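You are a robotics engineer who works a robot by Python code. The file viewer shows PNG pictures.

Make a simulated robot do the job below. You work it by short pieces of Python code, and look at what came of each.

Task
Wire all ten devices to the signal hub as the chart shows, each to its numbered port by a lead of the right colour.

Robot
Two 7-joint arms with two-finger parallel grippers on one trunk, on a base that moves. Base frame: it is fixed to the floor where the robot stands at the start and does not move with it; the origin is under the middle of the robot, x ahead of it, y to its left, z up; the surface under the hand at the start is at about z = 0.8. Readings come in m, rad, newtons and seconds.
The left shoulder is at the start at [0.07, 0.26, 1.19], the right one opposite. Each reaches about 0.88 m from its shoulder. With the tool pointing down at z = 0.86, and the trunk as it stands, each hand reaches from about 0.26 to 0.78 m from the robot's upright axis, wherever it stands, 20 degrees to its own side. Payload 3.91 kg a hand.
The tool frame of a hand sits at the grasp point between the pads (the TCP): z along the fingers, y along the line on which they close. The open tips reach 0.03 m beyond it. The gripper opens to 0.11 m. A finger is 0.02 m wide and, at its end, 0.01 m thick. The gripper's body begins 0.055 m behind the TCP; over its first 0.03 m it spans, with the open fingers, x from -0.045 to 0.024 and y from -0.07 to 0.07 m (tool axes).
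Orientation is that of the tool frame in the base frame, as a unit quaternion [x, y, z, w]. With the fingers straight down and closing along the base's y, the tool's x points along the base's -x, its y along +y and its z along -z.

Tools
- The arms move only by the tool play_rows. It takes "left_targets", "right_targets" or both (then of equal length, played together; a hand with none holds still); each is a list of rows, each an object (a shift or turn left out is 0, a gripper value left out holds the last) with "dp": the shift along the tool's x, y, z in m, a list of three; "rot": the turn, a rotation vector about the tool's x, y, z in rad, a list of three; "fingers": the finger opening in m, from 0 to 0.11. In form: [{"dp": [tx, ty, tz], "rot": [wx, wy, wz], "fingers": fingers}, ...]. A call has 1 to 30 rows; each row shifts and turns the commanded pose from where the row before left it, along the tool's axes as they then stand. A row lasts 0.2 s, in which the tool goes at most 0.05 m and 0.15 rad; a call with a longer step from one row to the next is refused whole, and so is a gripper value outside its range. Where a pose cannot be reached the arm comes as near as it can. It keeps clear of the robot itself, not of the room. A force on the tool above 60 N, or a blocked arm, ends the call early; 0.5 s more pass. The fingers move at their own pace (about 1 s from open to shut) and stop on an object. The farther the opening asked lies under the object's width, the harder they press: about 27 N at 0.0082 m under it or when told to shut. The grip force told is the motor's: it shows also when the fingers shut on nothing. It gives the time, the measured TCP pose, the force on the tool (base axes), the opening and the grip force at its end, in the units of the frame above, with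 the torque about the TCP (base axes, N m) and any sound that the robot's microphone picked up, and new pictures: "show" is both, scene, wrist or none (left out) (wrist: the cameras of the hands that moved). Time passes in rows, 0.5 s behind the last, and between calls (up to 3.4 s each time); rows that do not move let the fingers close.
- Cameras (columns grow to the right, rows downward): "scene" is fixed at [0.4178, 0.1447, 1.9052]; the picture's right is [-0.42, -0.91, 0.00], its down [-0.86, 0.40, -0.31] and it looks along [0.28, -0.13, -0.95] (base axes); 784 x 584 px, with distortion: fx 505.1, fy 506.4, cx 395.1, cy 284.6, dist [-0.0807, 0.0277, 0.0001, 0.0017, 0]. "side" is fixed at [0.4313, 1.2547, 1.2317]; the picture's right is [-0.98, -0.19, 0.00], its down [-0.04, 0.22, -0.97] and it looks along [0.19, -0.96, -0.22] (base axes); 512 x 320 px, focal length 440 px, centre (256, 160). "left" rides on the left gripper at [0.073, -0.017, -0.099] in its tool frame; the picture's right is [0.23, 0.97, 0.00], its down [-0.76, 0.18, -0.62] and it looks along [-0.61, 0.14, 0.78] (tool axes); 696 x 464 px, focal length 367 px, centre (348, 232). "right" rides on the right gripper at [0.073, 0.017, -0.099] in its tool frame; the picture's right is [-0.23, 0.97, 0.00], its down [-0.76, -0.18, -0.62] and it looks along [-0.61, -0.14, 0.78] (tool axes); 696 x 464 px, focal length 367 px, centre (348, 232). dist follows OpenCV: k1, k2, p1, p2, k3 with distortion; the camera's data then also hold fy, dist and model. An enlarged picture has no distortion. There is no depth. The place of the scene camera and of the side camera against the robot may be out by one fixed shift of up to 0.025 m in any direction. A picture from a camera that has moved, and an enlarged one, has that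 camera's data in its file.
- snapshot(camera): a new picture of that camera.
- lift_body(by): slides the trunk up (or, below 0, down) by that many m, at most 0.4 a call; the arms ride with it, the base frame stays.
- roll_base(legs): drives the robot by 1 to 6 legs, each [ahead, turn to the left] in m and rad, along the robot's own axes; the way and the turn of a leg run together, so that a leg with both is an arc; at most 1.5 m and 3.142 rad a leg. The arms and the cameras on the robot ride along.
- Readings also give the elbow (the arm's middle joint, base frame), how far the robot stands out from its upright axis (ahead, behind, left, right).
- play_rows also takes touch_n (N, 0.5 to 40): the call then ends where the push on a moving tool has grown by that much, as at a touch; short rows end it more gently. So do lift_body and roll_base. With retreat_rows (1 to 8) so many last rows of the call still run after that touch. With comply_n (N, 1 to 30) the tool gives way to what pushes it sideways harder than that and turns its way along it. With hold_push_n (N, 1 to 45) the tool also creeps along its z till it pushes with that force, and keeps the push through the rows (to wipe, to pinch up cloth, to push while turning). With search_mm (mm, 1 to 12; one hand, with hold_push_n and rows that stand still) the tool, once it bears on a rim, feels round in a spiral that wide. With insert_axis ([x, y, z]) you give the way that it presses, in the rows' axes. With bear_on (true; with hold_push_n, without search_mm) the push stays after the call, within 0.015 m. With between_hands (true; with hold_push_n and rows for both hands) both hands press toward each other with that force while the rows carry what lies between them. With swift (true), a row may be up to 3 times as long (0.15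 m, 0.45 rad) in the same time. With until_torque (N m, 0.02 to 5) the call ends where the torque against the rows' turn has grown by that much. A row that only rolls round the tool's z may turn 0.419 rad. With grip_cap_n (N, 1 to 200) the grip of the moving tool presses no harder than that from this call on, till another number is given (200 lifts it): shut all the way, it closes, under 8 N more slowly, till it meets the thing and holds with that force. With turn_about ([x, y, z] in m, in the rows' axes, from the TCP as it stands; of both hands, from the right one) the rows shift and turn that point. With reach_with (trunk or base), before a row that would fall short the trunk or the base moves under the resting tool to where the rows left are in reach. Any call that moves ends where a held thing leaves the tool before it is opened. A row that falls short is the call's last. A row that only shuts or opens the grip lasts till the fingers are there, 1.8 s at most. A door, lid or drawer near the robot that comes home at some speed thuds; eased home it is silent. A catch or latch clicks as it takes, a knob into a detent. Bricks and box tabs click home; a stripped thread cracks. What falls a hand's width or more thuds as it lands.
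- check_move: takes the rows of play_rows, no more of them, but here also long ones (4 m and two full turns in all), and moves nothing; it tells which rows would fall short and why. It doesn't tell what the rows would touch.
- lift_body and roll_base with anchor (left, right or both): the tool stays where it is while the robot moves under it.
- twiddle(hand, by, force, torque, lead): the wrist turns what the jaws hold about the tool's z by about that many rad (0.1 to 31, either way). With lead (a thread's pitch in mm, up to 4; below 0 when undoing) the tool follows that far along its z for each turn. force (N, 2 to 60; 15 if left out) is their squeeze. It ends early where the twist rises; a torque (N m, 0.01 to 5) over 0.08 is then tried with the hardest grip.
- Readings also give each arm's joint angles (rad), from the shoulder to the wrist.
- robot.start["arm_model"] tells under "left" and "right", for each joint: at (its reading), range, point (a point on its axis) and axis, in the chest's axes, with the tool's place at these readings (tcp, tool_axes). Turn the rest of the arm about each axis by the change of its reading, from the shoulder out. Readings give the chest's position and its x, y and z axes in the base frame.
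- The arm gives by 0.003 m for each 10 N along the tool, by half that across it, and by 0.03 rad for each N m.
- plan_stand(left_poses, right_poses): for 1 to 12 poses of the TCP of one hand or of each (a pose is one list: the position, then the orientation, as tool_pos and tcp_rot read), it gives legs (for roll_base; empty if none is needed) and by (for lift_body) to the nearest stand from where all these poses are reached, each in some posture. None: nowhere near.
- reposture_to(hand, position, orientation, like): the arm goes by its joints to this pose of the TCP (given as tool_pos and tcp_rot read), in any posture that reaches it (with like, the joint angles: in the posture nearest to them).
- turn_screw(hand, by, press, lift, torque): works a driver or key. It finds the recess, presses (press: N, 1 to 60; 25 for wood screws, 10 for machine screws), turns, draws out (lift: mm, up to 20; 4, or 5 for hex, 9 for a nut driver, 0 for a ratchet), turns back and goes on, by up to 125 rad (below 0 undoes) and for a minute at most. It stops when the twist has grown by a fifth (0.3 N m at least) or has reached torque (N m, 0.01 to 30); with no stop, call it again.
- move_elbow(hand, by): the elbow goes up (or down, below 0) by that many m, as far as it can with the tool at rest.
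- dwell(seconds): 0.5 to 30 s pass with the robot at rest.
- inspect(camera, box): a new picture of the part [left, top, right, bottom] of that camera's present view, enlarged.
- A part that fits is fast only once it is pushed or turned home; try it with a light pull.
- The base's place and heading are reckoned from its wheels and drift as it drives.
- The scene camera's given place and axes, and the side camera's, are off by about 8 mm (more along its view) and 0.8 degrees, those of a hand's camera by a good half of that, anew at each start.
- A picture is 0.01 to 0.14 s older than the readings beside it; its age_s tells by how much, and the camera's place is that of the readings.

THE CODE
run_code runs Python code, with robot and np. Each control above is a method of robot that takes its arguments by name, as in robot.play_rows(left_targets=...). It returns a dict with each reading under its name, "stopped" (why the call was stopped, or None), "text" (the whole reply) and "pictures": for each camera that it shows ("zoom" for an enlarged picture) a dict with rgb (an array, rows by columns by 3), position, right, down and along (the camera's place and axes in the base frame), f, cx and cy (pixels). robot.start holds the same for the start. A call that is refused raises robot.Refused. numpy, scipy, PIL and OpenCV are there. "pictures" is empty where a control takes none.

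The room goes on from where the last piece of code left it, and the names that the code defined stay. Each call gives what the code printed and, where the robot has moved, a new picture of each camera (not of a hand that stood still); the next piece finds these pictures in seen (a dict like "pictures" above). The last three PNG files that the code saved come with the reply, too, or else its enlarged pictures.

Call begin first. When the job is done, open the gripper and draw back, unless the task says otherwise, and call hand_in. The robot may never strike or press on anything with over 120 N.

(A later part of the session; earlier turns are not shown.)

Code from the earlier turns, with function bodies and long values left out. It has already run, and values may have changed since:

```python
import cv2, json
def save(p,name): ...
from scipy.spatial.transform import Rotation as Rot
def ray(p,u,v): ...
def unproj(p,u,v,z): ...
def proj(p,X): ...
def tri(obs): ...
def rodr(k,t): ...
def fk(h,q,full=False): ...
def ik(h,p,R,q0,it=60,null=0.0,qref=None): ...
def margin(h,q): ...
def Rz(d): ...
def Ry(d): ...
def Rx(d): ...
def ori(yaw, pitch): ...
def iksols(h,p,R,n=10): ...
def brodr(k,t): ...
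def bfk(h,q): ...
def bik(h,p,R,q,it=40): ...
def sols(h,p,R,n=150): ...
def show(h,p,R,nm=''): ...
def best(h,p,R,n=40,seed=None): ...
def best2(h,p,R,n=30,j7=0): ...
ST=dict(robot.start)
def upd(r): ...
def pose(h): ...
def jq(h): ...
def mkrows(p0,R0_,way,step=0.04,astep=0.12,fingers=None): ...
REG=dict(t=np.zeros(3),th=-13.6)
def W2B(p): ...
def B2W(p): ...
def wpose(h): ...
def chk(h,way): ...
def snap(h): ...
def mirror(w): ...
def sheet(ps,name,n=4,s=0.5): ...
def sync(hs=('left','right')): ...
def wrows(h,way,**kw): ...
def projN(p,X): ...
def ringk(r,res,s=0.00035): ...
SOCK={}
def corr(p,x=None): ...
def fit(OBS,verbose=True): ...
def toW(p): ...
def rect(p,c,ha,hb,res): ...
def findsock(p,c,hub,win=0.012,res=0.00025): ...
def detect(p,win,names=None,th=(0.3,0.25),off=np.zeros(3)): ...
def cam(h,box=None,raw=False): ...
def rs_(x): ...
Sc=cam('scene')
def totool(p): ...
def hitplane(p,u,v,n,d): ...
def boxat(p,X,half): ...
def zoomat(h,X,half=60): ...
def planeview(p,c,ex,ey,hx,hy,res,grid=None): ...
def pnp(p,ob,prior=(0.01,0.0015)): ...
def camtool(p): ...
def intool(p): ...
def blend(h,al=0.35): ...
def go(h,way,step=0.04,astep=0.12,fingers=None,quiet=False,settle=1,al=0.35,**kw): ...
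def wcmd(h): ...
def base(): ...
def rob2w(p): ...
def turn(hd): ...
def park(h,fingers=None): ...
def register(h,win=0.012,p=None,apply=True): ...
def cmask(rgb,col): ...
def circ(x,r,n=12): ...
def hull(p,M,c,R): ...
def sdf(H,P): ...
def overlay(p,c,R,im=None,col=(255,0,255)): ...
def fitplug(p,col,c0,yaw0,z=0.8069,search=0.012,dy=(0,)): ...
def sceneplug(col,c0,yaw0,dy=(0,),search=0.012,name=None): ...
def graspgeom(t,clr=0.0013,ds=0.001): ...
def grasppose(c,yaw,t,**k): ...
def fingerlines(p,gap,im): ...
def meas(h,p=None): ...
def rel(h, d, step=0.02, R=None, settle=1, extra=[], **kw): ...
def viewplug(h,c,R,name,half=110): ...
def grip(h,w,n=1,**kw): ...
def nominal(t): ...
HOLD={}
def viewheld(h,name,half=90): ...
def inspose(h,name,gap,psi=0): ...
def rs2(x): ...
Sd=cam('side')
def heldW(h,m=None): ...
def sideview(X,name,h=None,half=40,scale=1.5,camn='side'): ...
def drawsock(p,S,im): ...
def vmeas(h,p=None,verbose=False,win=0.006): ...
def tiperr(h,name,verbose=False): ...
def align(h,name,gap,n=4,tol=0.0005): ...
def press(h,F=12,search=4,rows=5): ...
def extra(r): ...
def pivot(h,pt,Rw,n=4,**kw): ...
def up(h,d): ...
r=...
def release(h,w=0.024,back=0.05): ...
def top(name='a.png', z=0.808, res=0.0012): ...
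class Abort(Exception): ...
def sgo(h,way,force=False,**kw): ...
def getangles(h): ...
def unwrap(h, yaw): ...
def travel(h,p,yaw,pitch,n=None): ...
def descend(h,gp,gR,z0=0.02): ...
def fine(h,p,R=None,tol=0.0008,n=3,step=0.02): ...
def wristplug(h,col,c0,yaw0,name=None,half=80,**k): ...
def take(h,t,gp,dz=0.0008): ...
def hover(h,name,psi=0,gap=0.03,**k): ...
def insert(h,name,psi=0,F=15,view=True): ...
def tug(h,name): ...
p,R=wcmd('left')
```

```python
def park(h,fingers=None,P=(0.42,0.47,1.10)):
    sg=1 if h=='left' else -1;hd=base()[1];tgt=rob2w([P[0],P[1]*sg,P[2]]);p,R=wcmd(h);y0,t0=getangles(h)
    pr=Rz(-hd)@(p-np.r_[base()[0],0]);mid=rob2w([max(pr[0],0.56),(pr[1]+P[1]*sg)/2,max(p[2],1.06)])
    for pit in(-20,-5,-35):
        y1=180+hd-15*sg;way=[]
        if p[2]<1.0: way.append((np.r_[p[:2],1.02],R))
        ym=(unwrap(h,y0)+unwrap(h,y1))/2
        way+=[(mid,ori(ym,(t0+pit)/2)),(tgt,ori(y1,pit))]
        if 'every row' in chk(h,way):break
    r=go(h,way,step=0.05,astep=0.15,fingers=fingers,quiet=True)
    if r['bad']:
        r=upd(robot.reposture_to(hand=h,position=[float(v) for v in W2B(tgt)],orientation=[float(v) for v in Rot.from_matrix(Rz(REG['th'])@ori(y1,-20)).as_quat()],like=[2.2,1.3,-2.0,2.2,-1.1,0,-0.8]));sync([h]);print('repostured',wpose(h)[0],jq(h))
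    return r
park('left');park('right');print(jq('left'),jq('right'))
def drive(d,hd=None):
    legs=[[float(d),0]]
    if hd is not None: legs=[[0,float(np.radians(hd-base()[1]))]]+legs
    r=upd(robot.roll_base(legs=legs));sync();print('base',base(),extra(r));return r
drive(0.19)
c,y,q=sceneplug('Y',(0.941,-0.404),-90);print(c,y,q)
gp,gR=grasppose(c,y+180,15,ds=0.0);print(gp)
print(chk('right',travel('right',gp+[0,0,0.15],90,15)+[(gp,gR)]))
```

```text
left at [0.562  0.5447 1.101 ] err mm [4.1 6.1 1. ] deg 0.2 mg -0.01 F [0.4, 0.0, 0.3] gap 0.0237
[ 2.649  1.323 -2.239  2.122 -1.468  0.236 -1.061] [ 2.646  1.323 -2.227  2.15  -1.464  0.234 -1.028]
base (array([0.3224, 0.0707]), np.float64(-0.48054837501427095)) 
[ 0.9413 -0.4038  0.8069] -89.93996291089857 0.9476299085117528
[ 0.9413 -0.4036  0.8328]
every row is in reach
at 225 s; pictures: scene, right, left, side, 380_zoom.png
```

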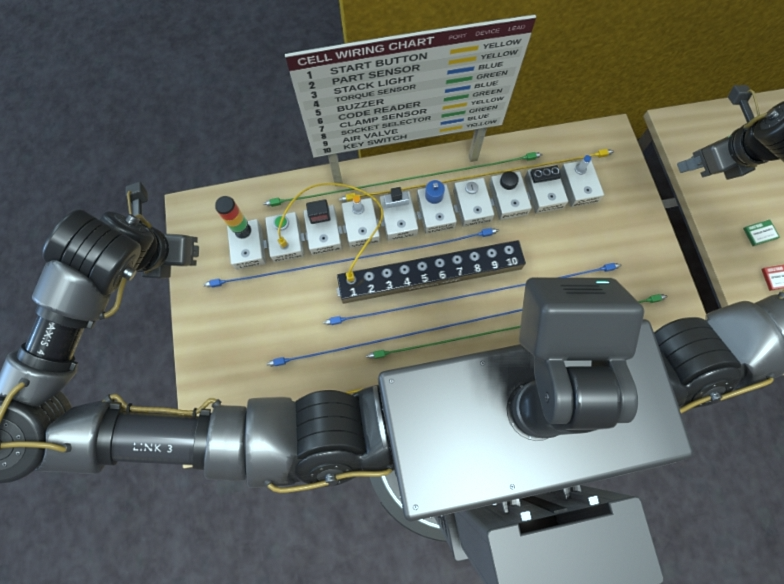

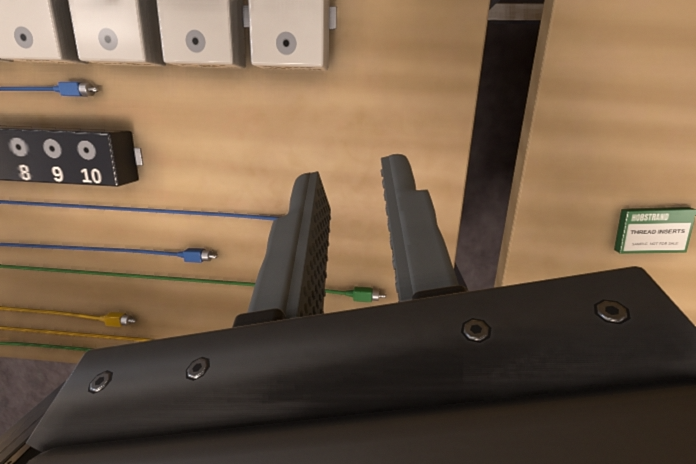

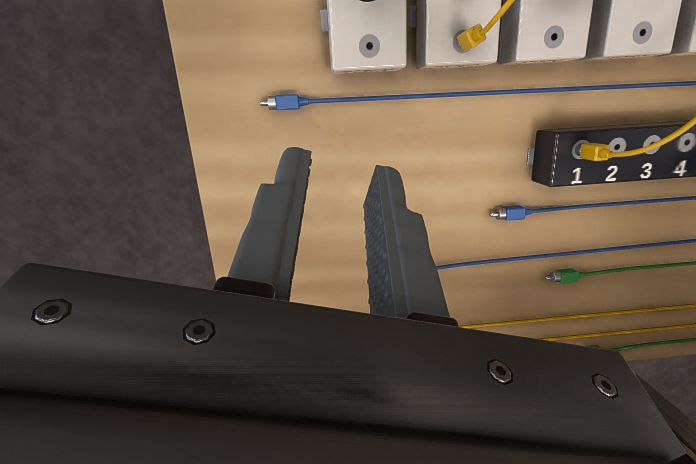

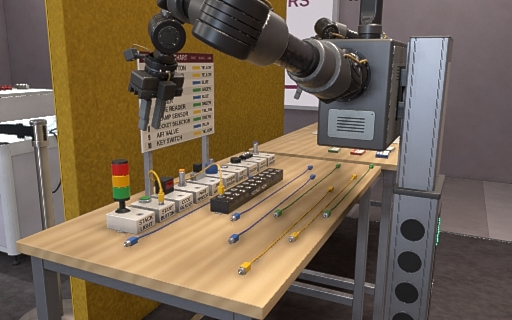

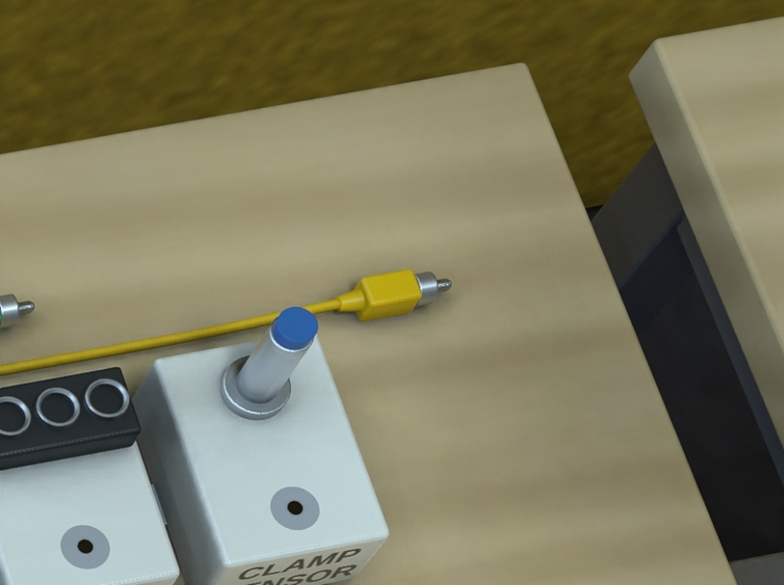

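```python
o1,d1=ray(Sc,343,5);o2,d2=ray(Sd,47,5);t=np.linalg.solve(np.c_[d1[:2],-d2[:2]],(o2-o1)[:2]);print('partition edge',(o1+t[0]*d1),(o2+t[1]*d2))
for s_,d_ in [((286,54),(137,51)),((535,16),(214,53)),((315,157),(143,153)),((501,125),(214,133))]: print('chart',tri([(Sc,*s_),(Sd,*d_)])[0])
sgo('right',travel('right',[0.82,-0.3,1.02],170,-25),fingers=0.032,step=0.05,astep=0.15);register('right')
gp,gR=grasppose(c,y+180,15,ds=0.0,clr=0.002)
sgo('right',travel('right',gp+[-0.02,-0.01,0.15],90,15)+[(gp+[0,0,0.1],gR),(gp+[0,0,0.025],gR)])
m,Rm=descend('right',gp,gR);viewplug('right',c,Rz(y),'a.png')
```

```text
partition edge [1.4978 0.1592 0.8544] [1.4978 0.1592 1.4103]
chart [0.9854 0.2971 1.2498]
chart [ 0.9763 -0.1182  1.2525]
chart [0.9811 0.2962 0.9488]
chart [ 0.9774 -0.1185  0.9509]
register 6 shift mm [-0.9  0.3  0.4] deg [-0.02 -0.    0.15] px 0.24
at grasp, err mm [-0.5  0.2  0.8] F [-0.3, 0.3, -0.2]
at 234 s; pictures: scene, right, side, a.png
```

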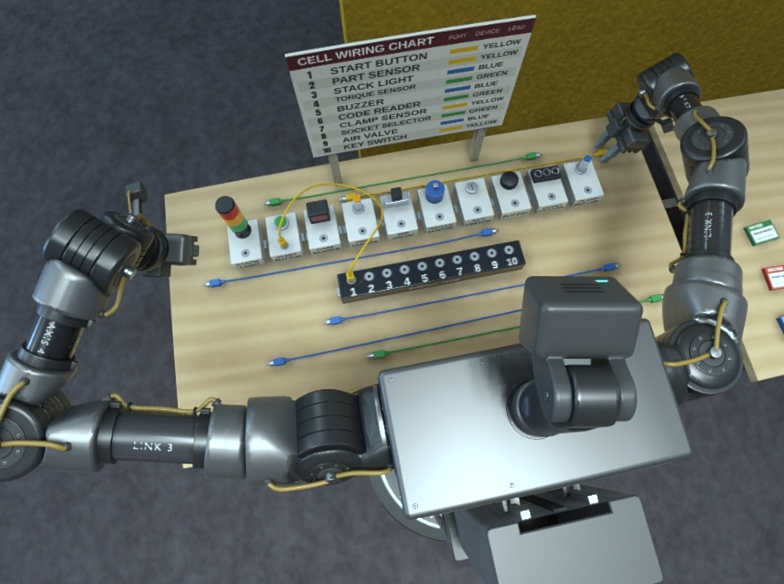

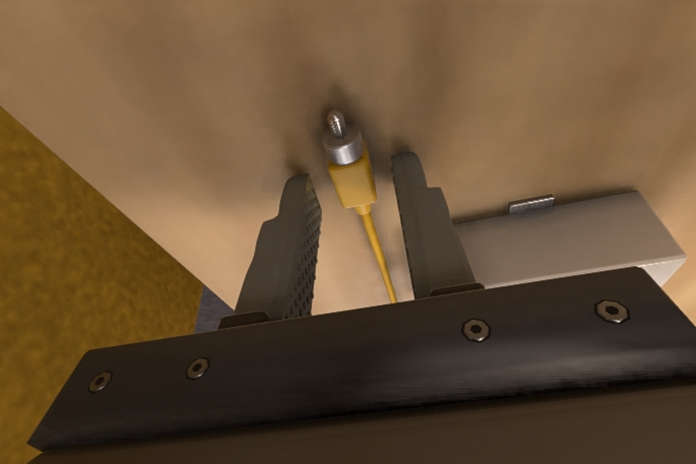

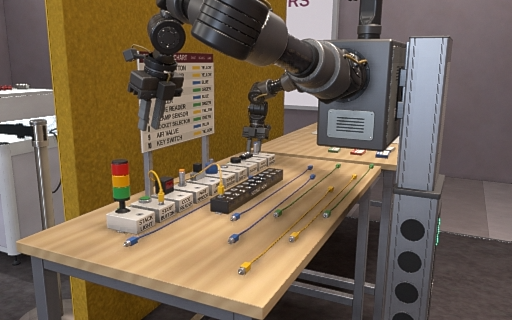

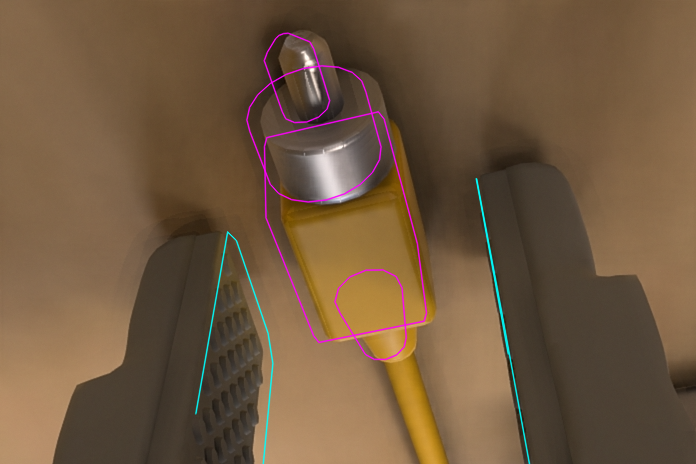

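```python
def body(d):
    r=upd(robot.lift_body(by=float(d)));sync();return r
grip('right',0.0);print(ST['right_finger_gap'])
sgo('right',[(gp+[0.003,-0.01,0.03],gR),([0.945,-0.47,0.92],ori(90,20))],step=0.015);print(ST['right_force'])
sgo('right',[([0.945,-0.48,1.08],ori(90,35))],step=0.02);print(ST['right_force'])
r=body(0.23);print(wpose('right')[0],ST['right_force'],extra(r))
print(chk('right',[([0.945,-0.48,1.46],ori(90,50))]))
```

```text
0.0141
CHECK right hand would fall short: row 2 (row 2: joint 3 at its end (1 is at the shoulder); short by 0.02 m and 0.017 rad; another posture of the arm reaches the last pose; with reach_with the robot looks for a place from which the rows are in reach)
Traceback (most recent call last):
  File "code40", line 4, in <module>
    sgo('right',[(gp+[0.003,-0.01,0.03],gR),([0.945,-0.47,0.92],ori(90,20))],step=0.015);print(ST['right_force'])
    ~~~^^^^^^^^^^^^^^^^^^^^^^^^^^^^^^^^^^^^^^^^^^^^^^^^^^^^^^^^^^^^^^^^^^^^^^^^^^^^^^^^^
  File "code31", line 6, in sgo
    if not force: raise Abort('reach')
                  ^^^^^^^^^^^^^^^^^^^^
Abort: reach
at 235 s; pictures: scene, right, side
```

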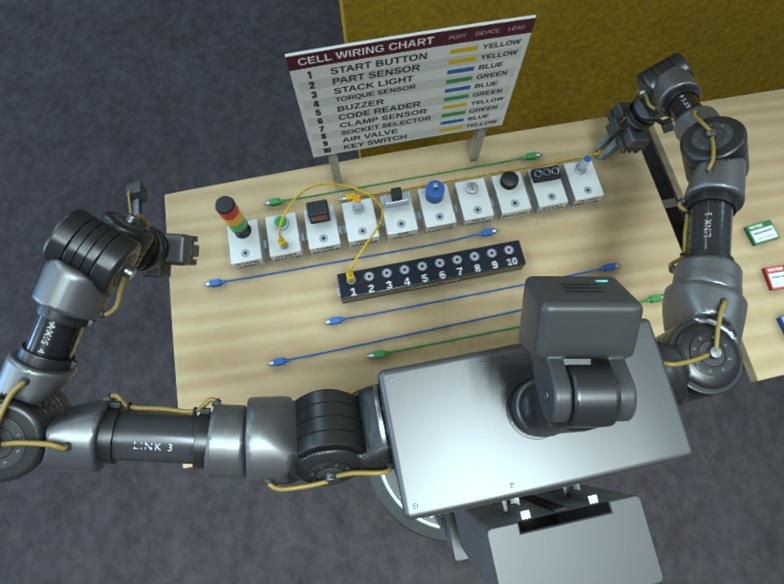

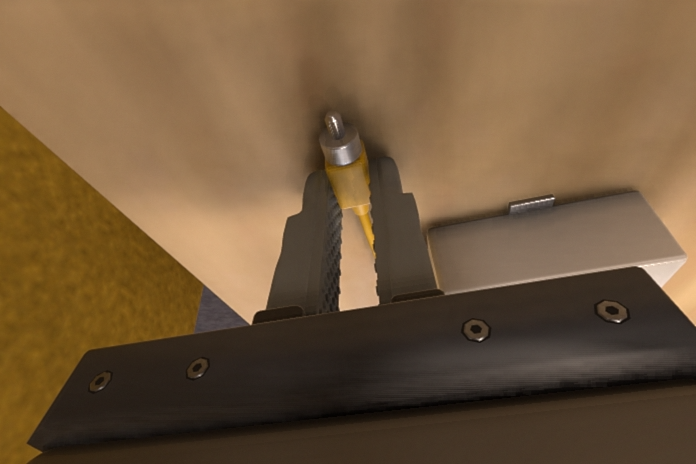

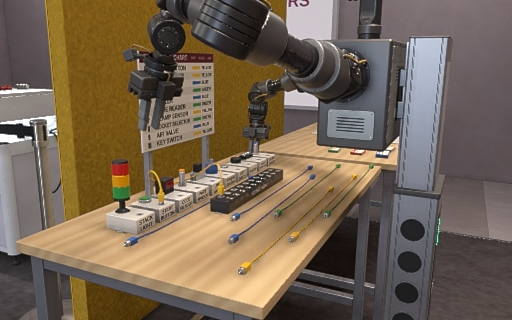

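```python
sgo('right',[(gp+[0,0,0.04],gR)],step=0.015)
r=upd(robot.roll_base(legs=[[0,float(np.radians(-10))]],anchor='right'));sync();print(base(),wpose('right')[0],extra(r))
for tgt,o in [([0.94,-0.46,0.93],ori(80,25)),([0.94,-0.47,1.08],ori(75,40))]:
    sgo('right',[(tgt,o)],step=0.018);print(ST['right_force'],jq('right'))
r=body(0.23);print(wpose('right')[0],ST['right_force'],extra(r))
print(chk('right',[([0.94,-0.47,1.46],ori(75,55))]))
```

```text
(array([0.3177, 0.0694]), np.float64(-9.094064821140707)) [ 0.942  -0.4043  0.8723] cut short: leg 1
CHECK right hand would fall short: row 1 (row 1: joint 3 at its end (1 is at the shoulder); short by 0.051 m and 0.157 rad; another posture of the arm reaches the last pose; with reach_with the robot looks for a place from which the rows are in reach)
Traceback (most recent call last):
  File "code41", line 4, in <module>
    sgo('right',[(tgt,o)],step=0.018);print(ST['right_force'],jq('right'))
    ~~~^^^^^^^^^^^^^^^^^^^^^^^^^^^^^^
  File "code31", line 6, in sgo
    if not force: raise Abort('reach')
                  ^^^^^^^^^^^^^^^^^^^^
Abort: reach
at 239 s; pictures: scene, right, left, side
```

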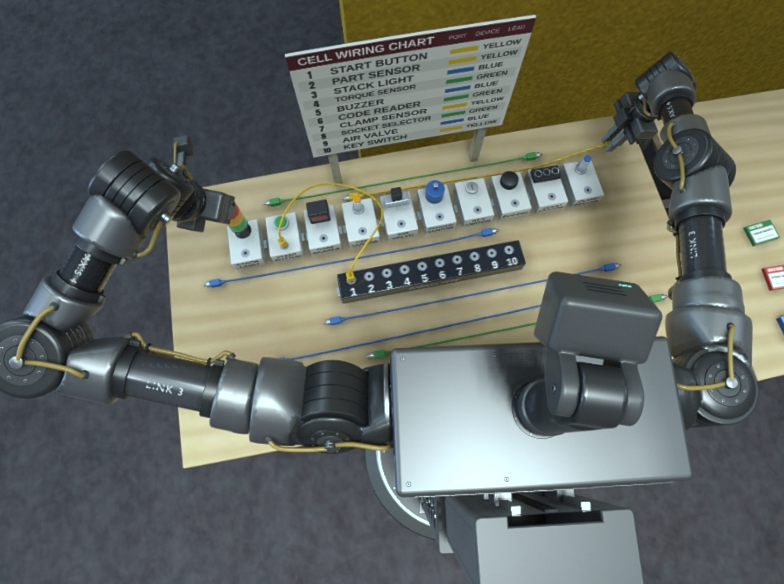

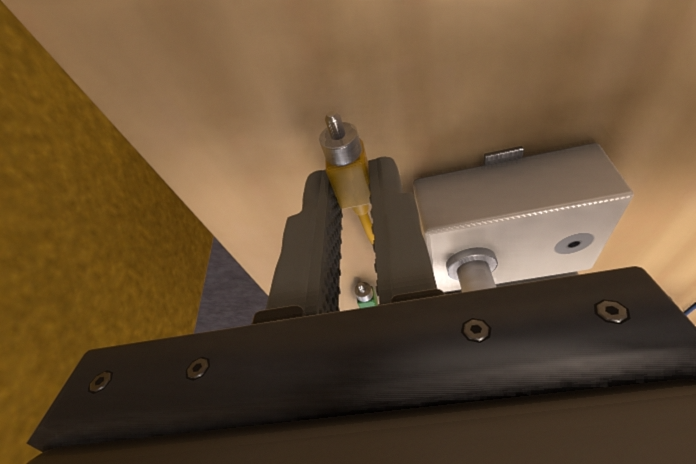

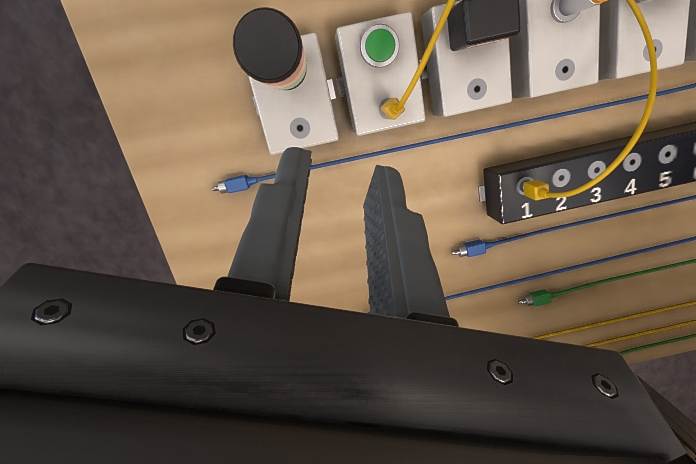

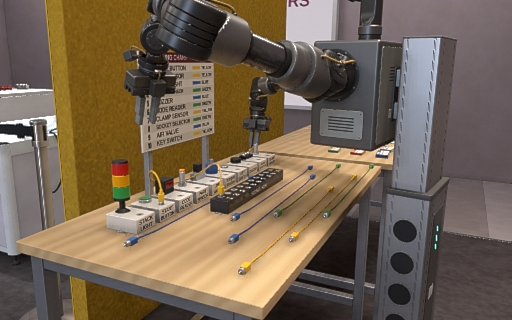

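```python
print(jq('right'))
for yaw,pit in[(90,15),(70,25),(55,30),(40,35),(40,50)]:
    w=[([0.94,-0.42,0.93],ori((90+yaw)/2,(15+pit)/2)),([0.935,-0.45,1.0],ori(yaw,pit)),([0.935,-0.46,1.1],ori(yaw,pit)),([0.935,-0.46,1.22],ori(yaw,pit+10))]
    print(yaw,pit,chk('right',w)[:130])
```

```text
[ 1.56   0.279 -2.532  0.417 -0.894  1.098  0.349]
90 15 right hand would fall short: row 1, 2, 3, 4 (row 1: joint 3 at its end (1 is at the shoulder); short by 0.01 m and 0.0 rad; the la
70 25 right hand would fall short: row 3, 4 (row 3: joint 3 at its end (1 is at the shoulder); short by 0.045 m and 0.0 rad; another pos
55 30 every row is in reach
40 35 every row is in reach
40 50 every row is in reach
at 239 s; pictures: scene, side
```

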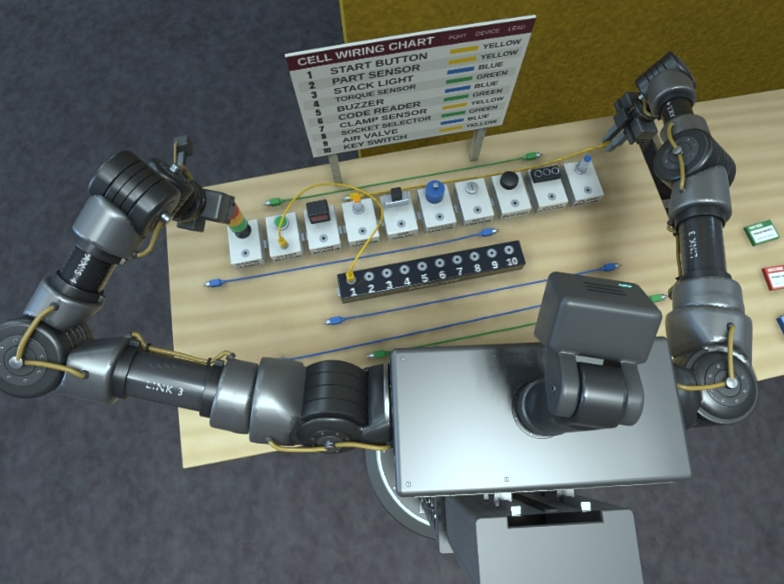

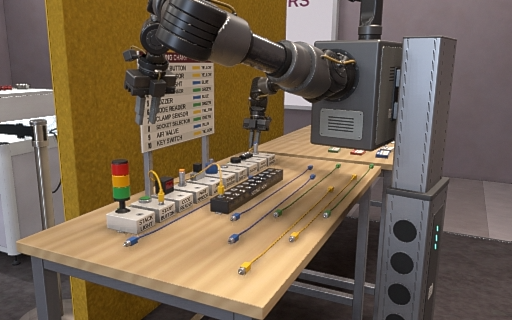

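```python
yaw,pit=50,32
for w in [[([0.94,-0.42,0.93],ori((90+yaw)/2,(15+pit)/2)),([0.93,-0.45,1.0],ori(yaw,pit))],[([0.925,-0.46,1.1],ori(yaw,pit))],[([0.925,-0.46,1.22],ori(yaw,pit+10))]]:
    sgo('right',w,step=0.018);print(ST['right_force'],jq('right'))
r=body(0.23);print(wpose('right')[0],ST['right_force'],extra(r))
save(cam('side',[200,0,400,190]),'a.png')
```

```text
[0.6, 1.1, 0.3] [ 1.689  0.749 -1.681  0.845 -1.234  0.522  0.747]
[0.2, 0.5, 0.3] [ 1.95   0.675 -1.995  0.766 -1.258  0.778  0.775]
[-0.3, -0.1, -0.4] [ 2.15   0.59  -2.281  0.618 -1.175  1.178  0.843]
[ 0.9255 -0.4601  1.4497] [0.2, -0.7, -0.6]
at 250 s; pictures: scene, right, left, side, a.png
```

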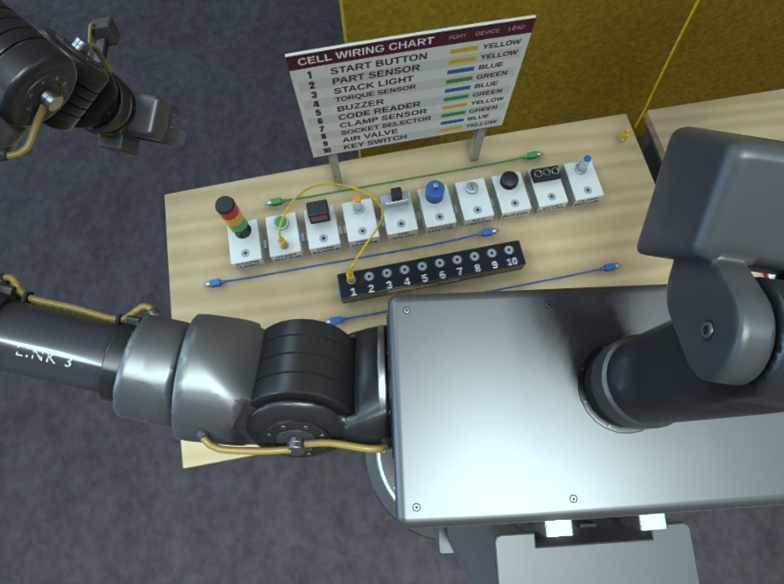

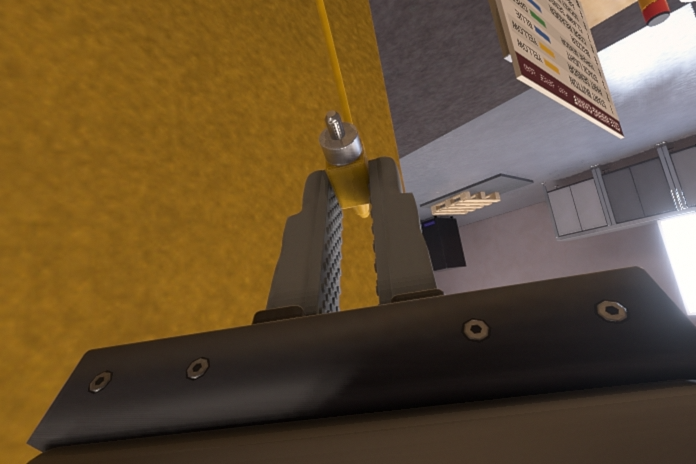

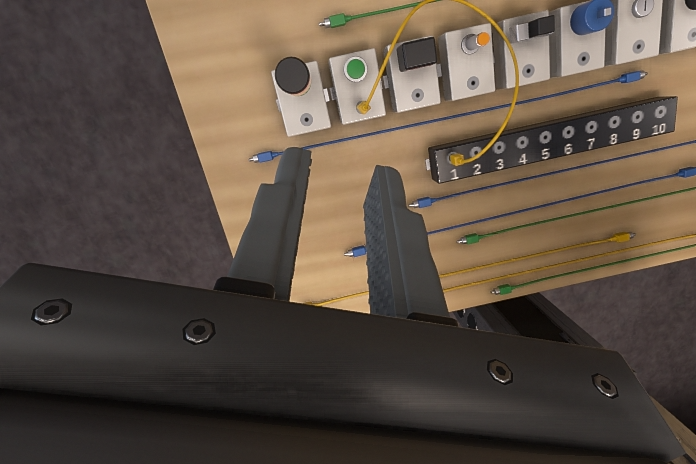

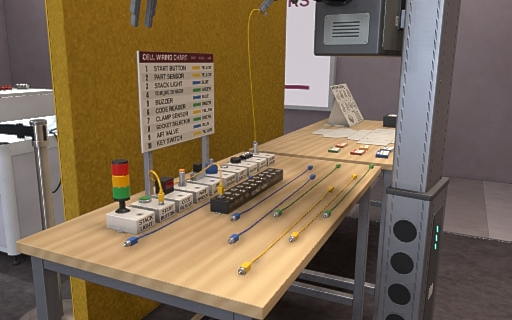

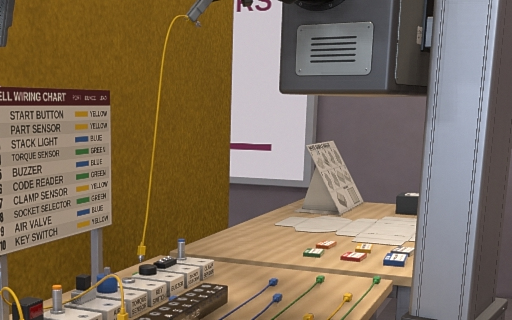

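```python
def blob(p,col,box):
    m=cmask(p['rgb'],col);x0,y0,x1,y1=box;dt=cv2.distanceTransform((m[y0:y1,x0:x1]>0.5).astype(np.uint8),cv2.DIST_L2,3)
    j,i=np.unravel_index(dt.argmax(),dt.shape);return i+x0+.5,j+y0+.5,dt.max()
print(tri([(Sc,625,135),(Sd,255,143)]))
for i in range(8):
    upd(robot.dwell(seconds=0.5 if i<4 else 1.3));p=cam('scene');print(ST['time'],blob(p,'Y',(600,120,660,200)))
sgo('right',[([0.90,-0.47,1.46],ori(55,42))],step=0.005)
sgo('right',[([0.74,-0.48,1.47],ori(70,48))],step=0.012)
upd(robot.dwell(seconds=2));print(jq('right'))
```

```text
(array([ 0.954 , -0.4439,  0.8594]), [np.float64(0.001611841906707115), np.float64(0.0016118419067073788)])
255.5 (np.float64(637.5), np.float64(120.5), np.float32(6.685))
257.3 (np.float64(637.5), np.float64(120.5), np.float32(6.685))
259.0 (np.float64(637.5), np.float64(120.5), np.float32(6.685))
260.8 (np.float64(637.5), np.float64(120.5), np.float32(6.685))
263.2 (np.float64(637.5), np.float64(120.5), np.float32(6.685))
265.6 (np.float64(637.5), np.float64(120.5), np.float32(6.685))
268.1 (np.float64(637.5), np.float64(120.5), np.float32(6.685))
270.6 (np.float64(637.5), np.float64(120.5), np.float32(6.685))
[ 2.597  0.929 -2.576  1.187 -1.33   1.347  0.454]
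at 281 s; pictures: scene, right, side
```

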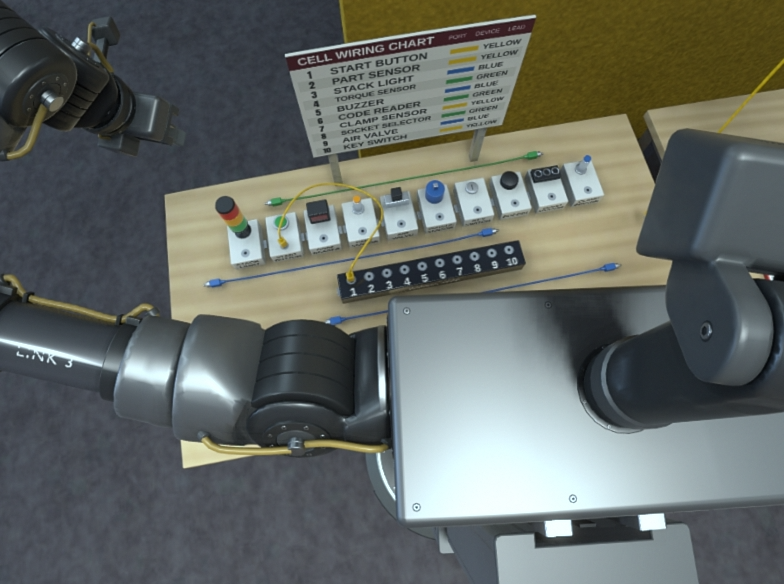

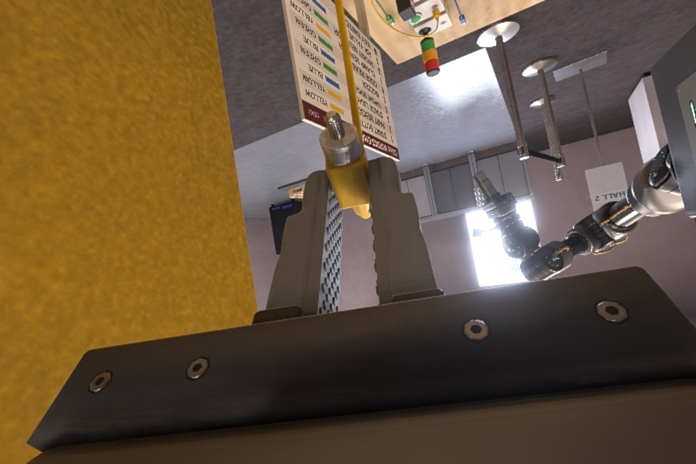

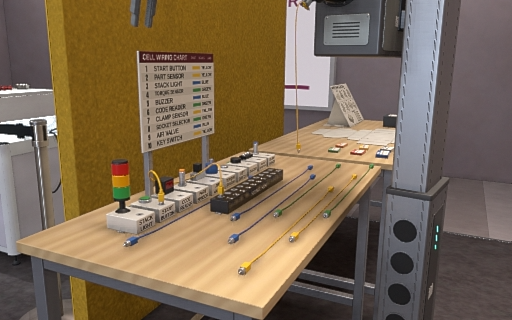

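```python
r=upd(robot.roll_base(legs=[[-0.165,0]],touch_n=20));sync();print(base(),wpose('right')[0],extra(r))
upd(robot.dwell(seconds=3))
p=wpose('right')[0]
sgo('right',[([0.62,-0.40,1.47],ori(80,50))],step=0.008,astep=0.03)
r=upd(robot.roll_base(legs=[[0,float(np.radians(18-base()[1]))]],anchor='right'));sync();print(base(),wpose('right')[0],extra(r))
print(chk('right',[([0.62,0.0,1.47],ori(90,50)),([0.62,0.39,1.47],ori(95,55)),([0.62,0.39,1.42],ori(95,55)),([0.615,0.05,1.11],ori(90,35))]))
```

```text
(array([0.1562, 0.0922]), np.float64(-8.807585923575298)) [ 0.5743 -0.4561  1.4707] 
(array([0.156 , 0.0959]), np.float64(-2.7342332951885684)) [ 0.6175 -0.4009  1.4682] cut short: leg 1
every row is in reach
at 301 s; pictures: scene, right, left, side
```

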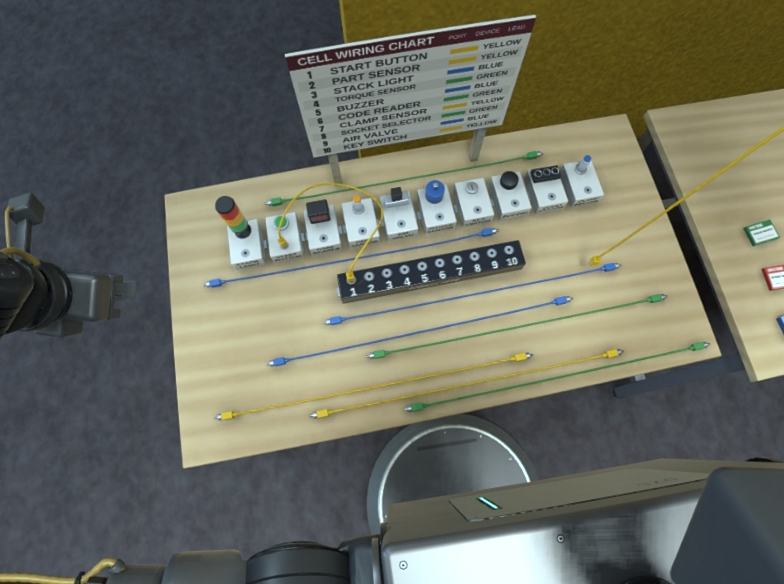

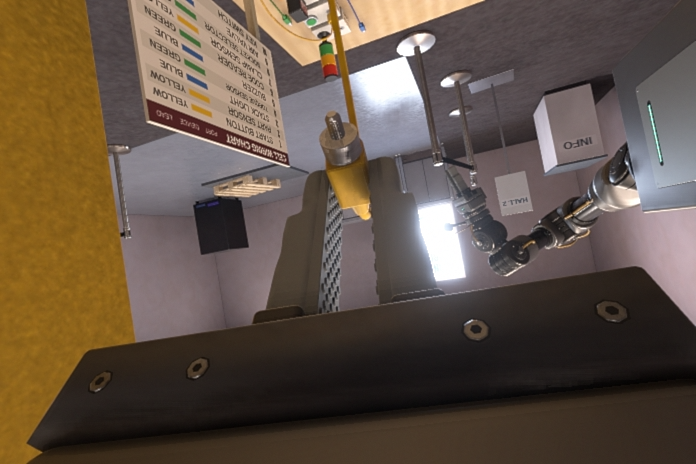

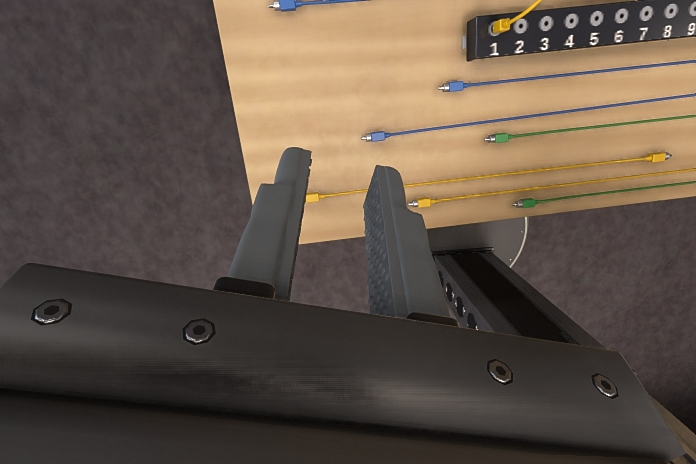

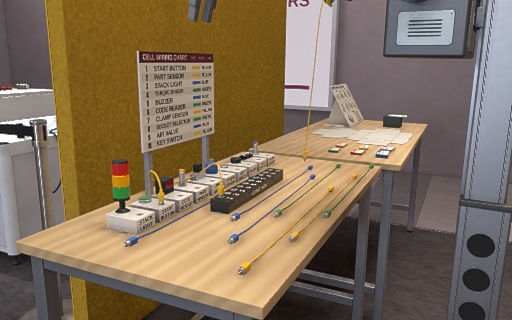

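```python
p,R=wcmd('left');go('left',[(p+[-0.03,0.09,-0.05],R)],quiet=True)
sgo('right',[([0.62,0.0,1.47],ori(90,50))],step=0.015)
sgo('right',[([0.62,0.38,1.46],ori(92,52))],step=0.014)
upd(robot.dwell(seconds=3))
def findcol(p,col,X,r):
    u,v=projN(p,X)[0][0];H,W=p['rgb'].shape[:2];return blob(p,col,(max(0,int(u-r)),max(0,int(v-r)),min(W,int(u+r)),min(H,int(v+r))))
def hang(col,X):
    a=cam('scene',boxat(Sc,X,70));b=cam('side',boxat(Sd,X,60));ua=findcol(a,col,X,150);ub=findcol(b,col,X,120)
    return tri([(a,*ua[:2]),(b,*ub[:2])]),a,b
for i in range(3):
    (X,e),a,b=hang('Y',np.array([0.62,0.42,0.865]));print(X,e);upd(robot.dwell(seconds=0.5))
save(b,'a.png')
```

```text
left at [0.5932 0.5849 1.3115] err mm [ 18.9 -55.   29.8] deg 0.2 mg 0.00 F [0.4, -0.1, -0.2] gap 0.0237
[0.6417 0.4468 0.8846] [np.float64(0.042219053667431006), np.float64(0.04221905366743114)]
[0.6149 0.4307 0.915 ] [np.float64(0.0190204979132919), np.float64(0.019020497913291887)]
[0.6098 0.458  0.9245] [np.float64(0.00944629850525031), np.float64(0.009446298505250491)]
at 331 s; pictures: scene, right, left, side, a.png
```

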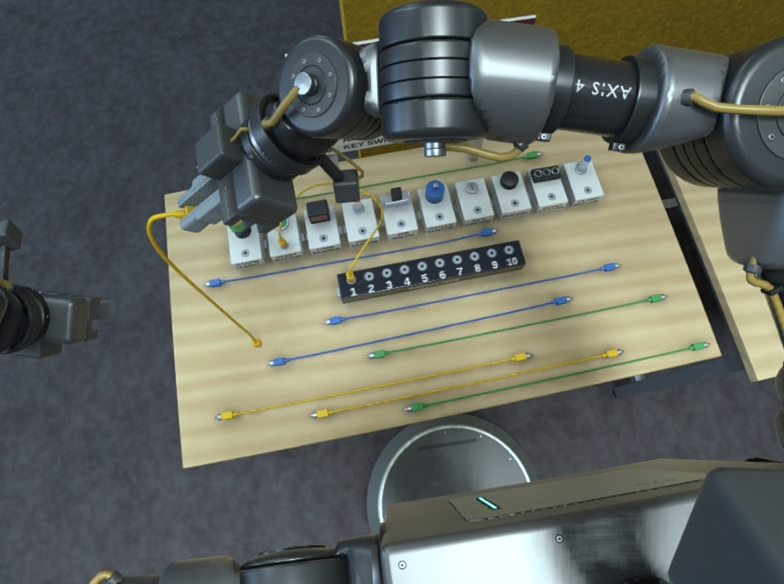

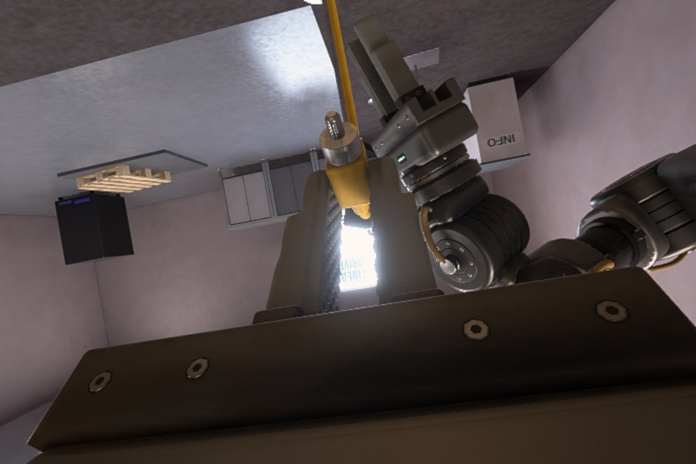

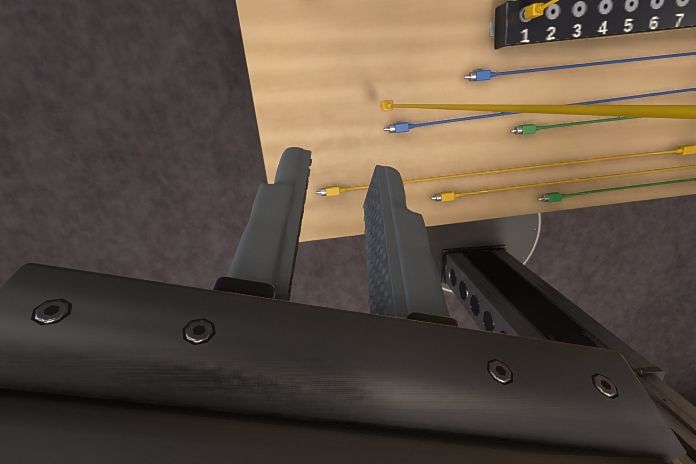

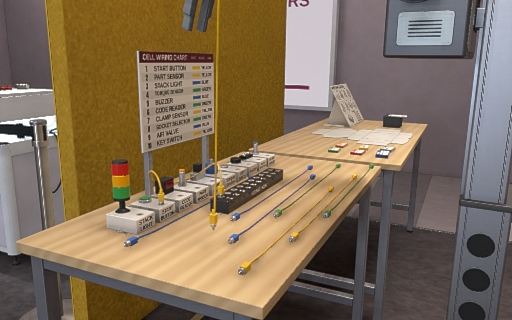

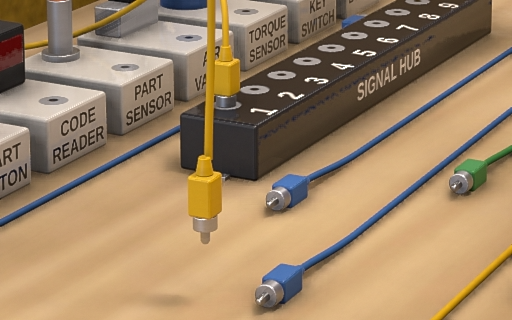

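```python
print(tri([(Sc,257,343),(Sd,213,218)]))
w1=[([0.615,0.365,1.425],ori(92,52)),([0.615,0.31,1.39],ori(92,50)),([0.615,0.25,1.34],ori(92,47))]
w2=[([0.612,0.0,1.09],ori(90,32)),([0.607,-0.21,0.885],ori(90,17)),([0.605,-0.255,0.845],ori(90,15))]
print(chk('right',w1+w2))
sgo('right',w1,step=0.008);print(ST['right_force'])
save(cam('side',[170,150,330,250]),'a.png')
sgo('right',w2,step=0.018);print(ST['right_force'])
```

```text
(array([0.6226, 0.4863, 0.8644]), [np.float64(0.0009802016686440503), np.float64(0.0009802016686438542)])
every row is in reach
[0.3, 0.0, -0.9]
[0.9, 0.3, 0.0]
at 353 s; pictures: scene, right, side, a.png
```

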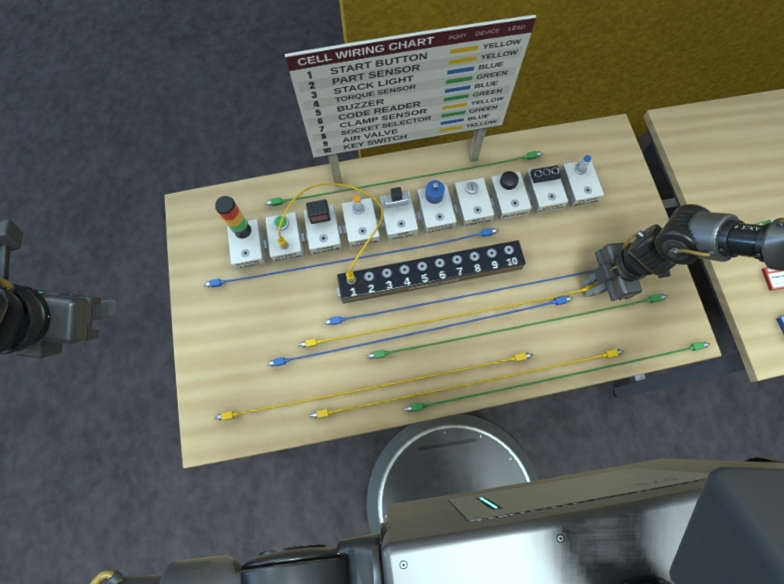

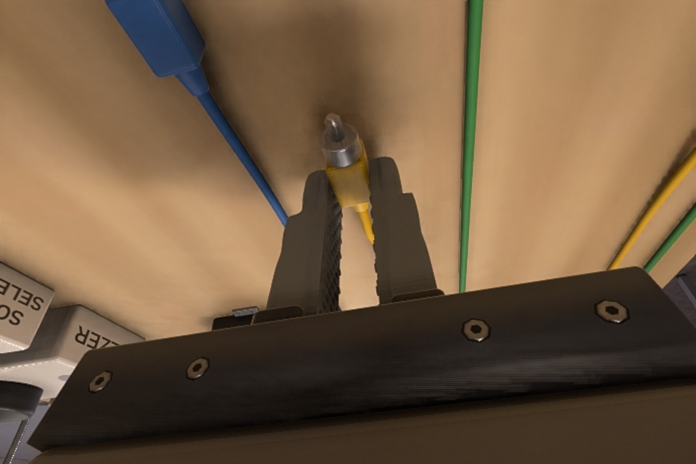

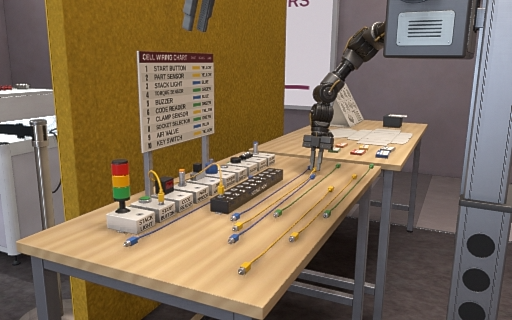

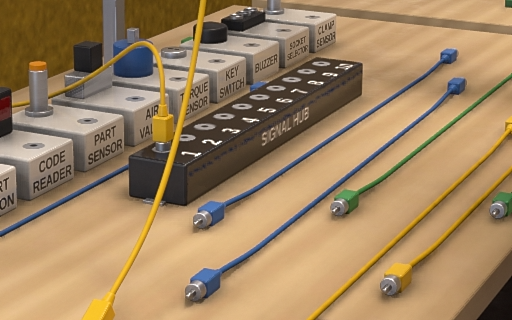

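```python
m,Rm=fine('right',np.array([0.605,-0.257,0.8345]),step=0.004,n=2);print(m,ST['right_force'])
grip('right',0.03);sgo('right',[([0.62,-0.27,0.95],ori(90,15)),([0.66,-0.3,1.25],ori(120,0))],step=0.04)
body(-0.23);print(wpose('right')[0],wpose('left')[0])
drive(0.175,hd=0)
c,y,q=sceneplug('G',(0.967,-0.2226),-90);print(c,y,q)
sgo('right',travel('right',[0.82,-0.27,1.02],170,-25),fingers=0.032,step=0.05,astep=0.15);register('right',win=0.016)
gp,gR=grasppose(c,y+180,25,ds=-0.002,clr=0.002)
w=travel('right',gp+[-0.05,-0.07,0.16],90,25)+[(gp+[0,-0.02,0.09],gR),(gp+[0,0,0.025],gR)]
print(chk('right',w+[(gp,gR),(gp+[0,-0.02,0.03],gR),([0.955,-0.36,0.9],ori(75,28)),([0.94,-0.45,0.95],ori(55,32))]))
```

```text
[ 0.6049 -0.2572  0.8346] [1.4, -0.3, 1.8]
[ 0.6616 -0.2984  1.026 ] [0.5918 0.5859 1.0819]
base (array([0.3275, 0.0952]), np.float64(-0.4424021146652759)) 
[ 0.9688 -0.2258  0.8069] -89.46965912651821 0.9911447570972642
register 7 shift mm [-1.1  1.3 -0.3] deg [-0.04 -0.   -0.04] px 0.05
every row is in reach
at 367 s; pictures: scene, right, left, side, 487_zoom.png
```

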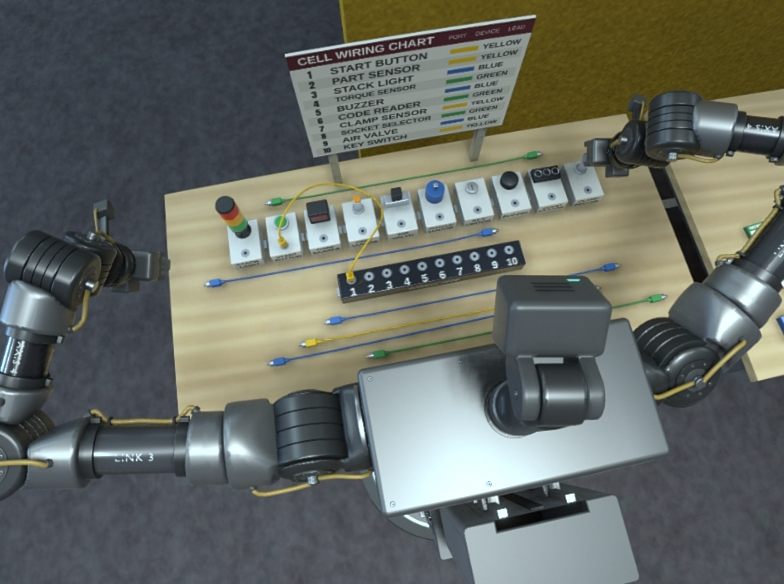

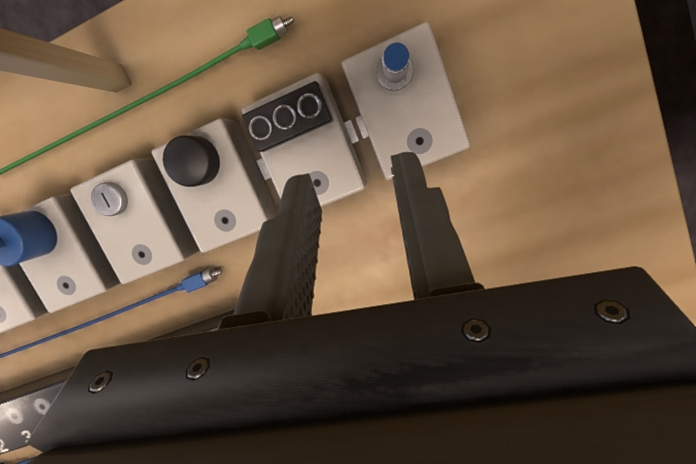

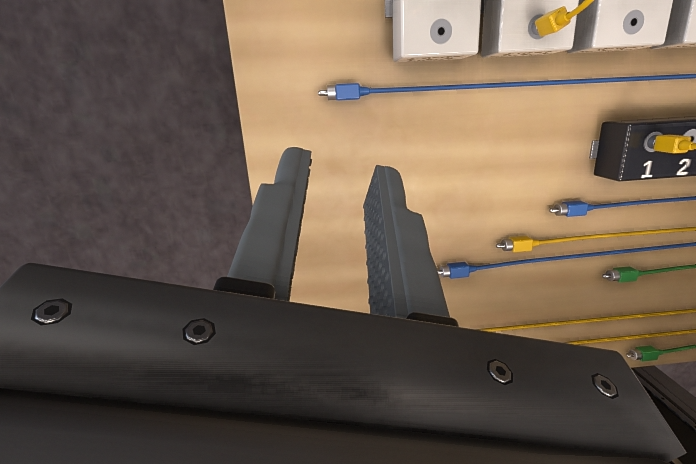

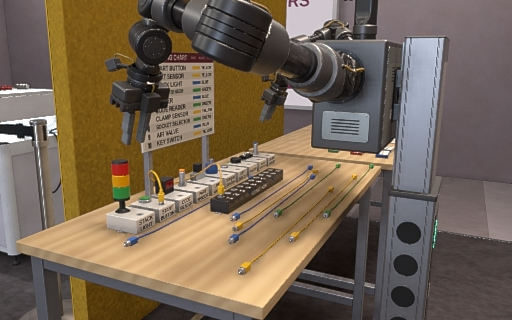

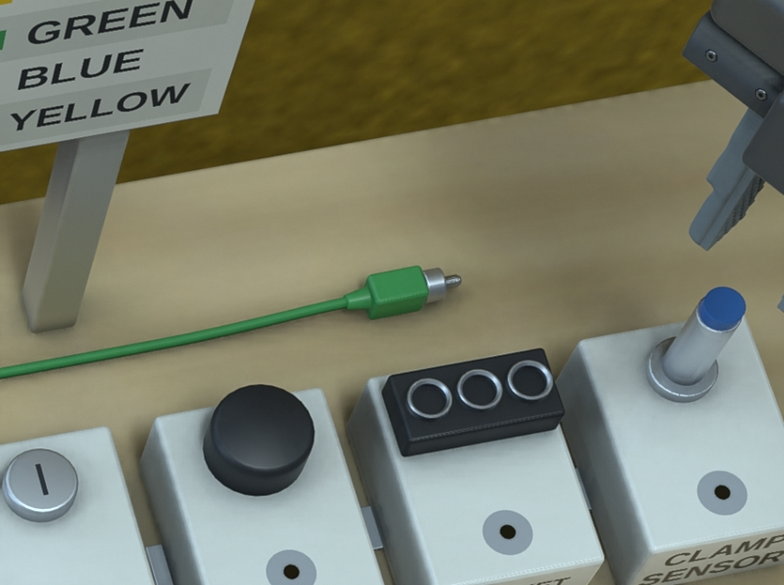

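```python
sgo('right',w);m,Rm=descend('right',gp,gR);viewplug('right',c,Rz(y),'a.png')
grip('right',0.0);print(ST['right_finger_gap'])
assert 0.0125<ST['right_finger_gap']<0.0155
sgo('right',[(gp+[0,-0.015,0.05],gR),([0.958,-0.36,0.905],ori(75,28))],step=0.012);print(ST['right_force'])
sgo('right',[([0.94,-0.45,0.95],ori(55,32))],step=0.012);print(ST['right_force'])
```

```text
at grasp, err mm [0.3 0.3 0.4] F [-0.5, 0.4, 0.8]
0.0137
[-1.3, -0.2, 0.0]
[-0.2, -1.2, -0.3]
at 382 s; pictures: scene, right, side, a.png
```

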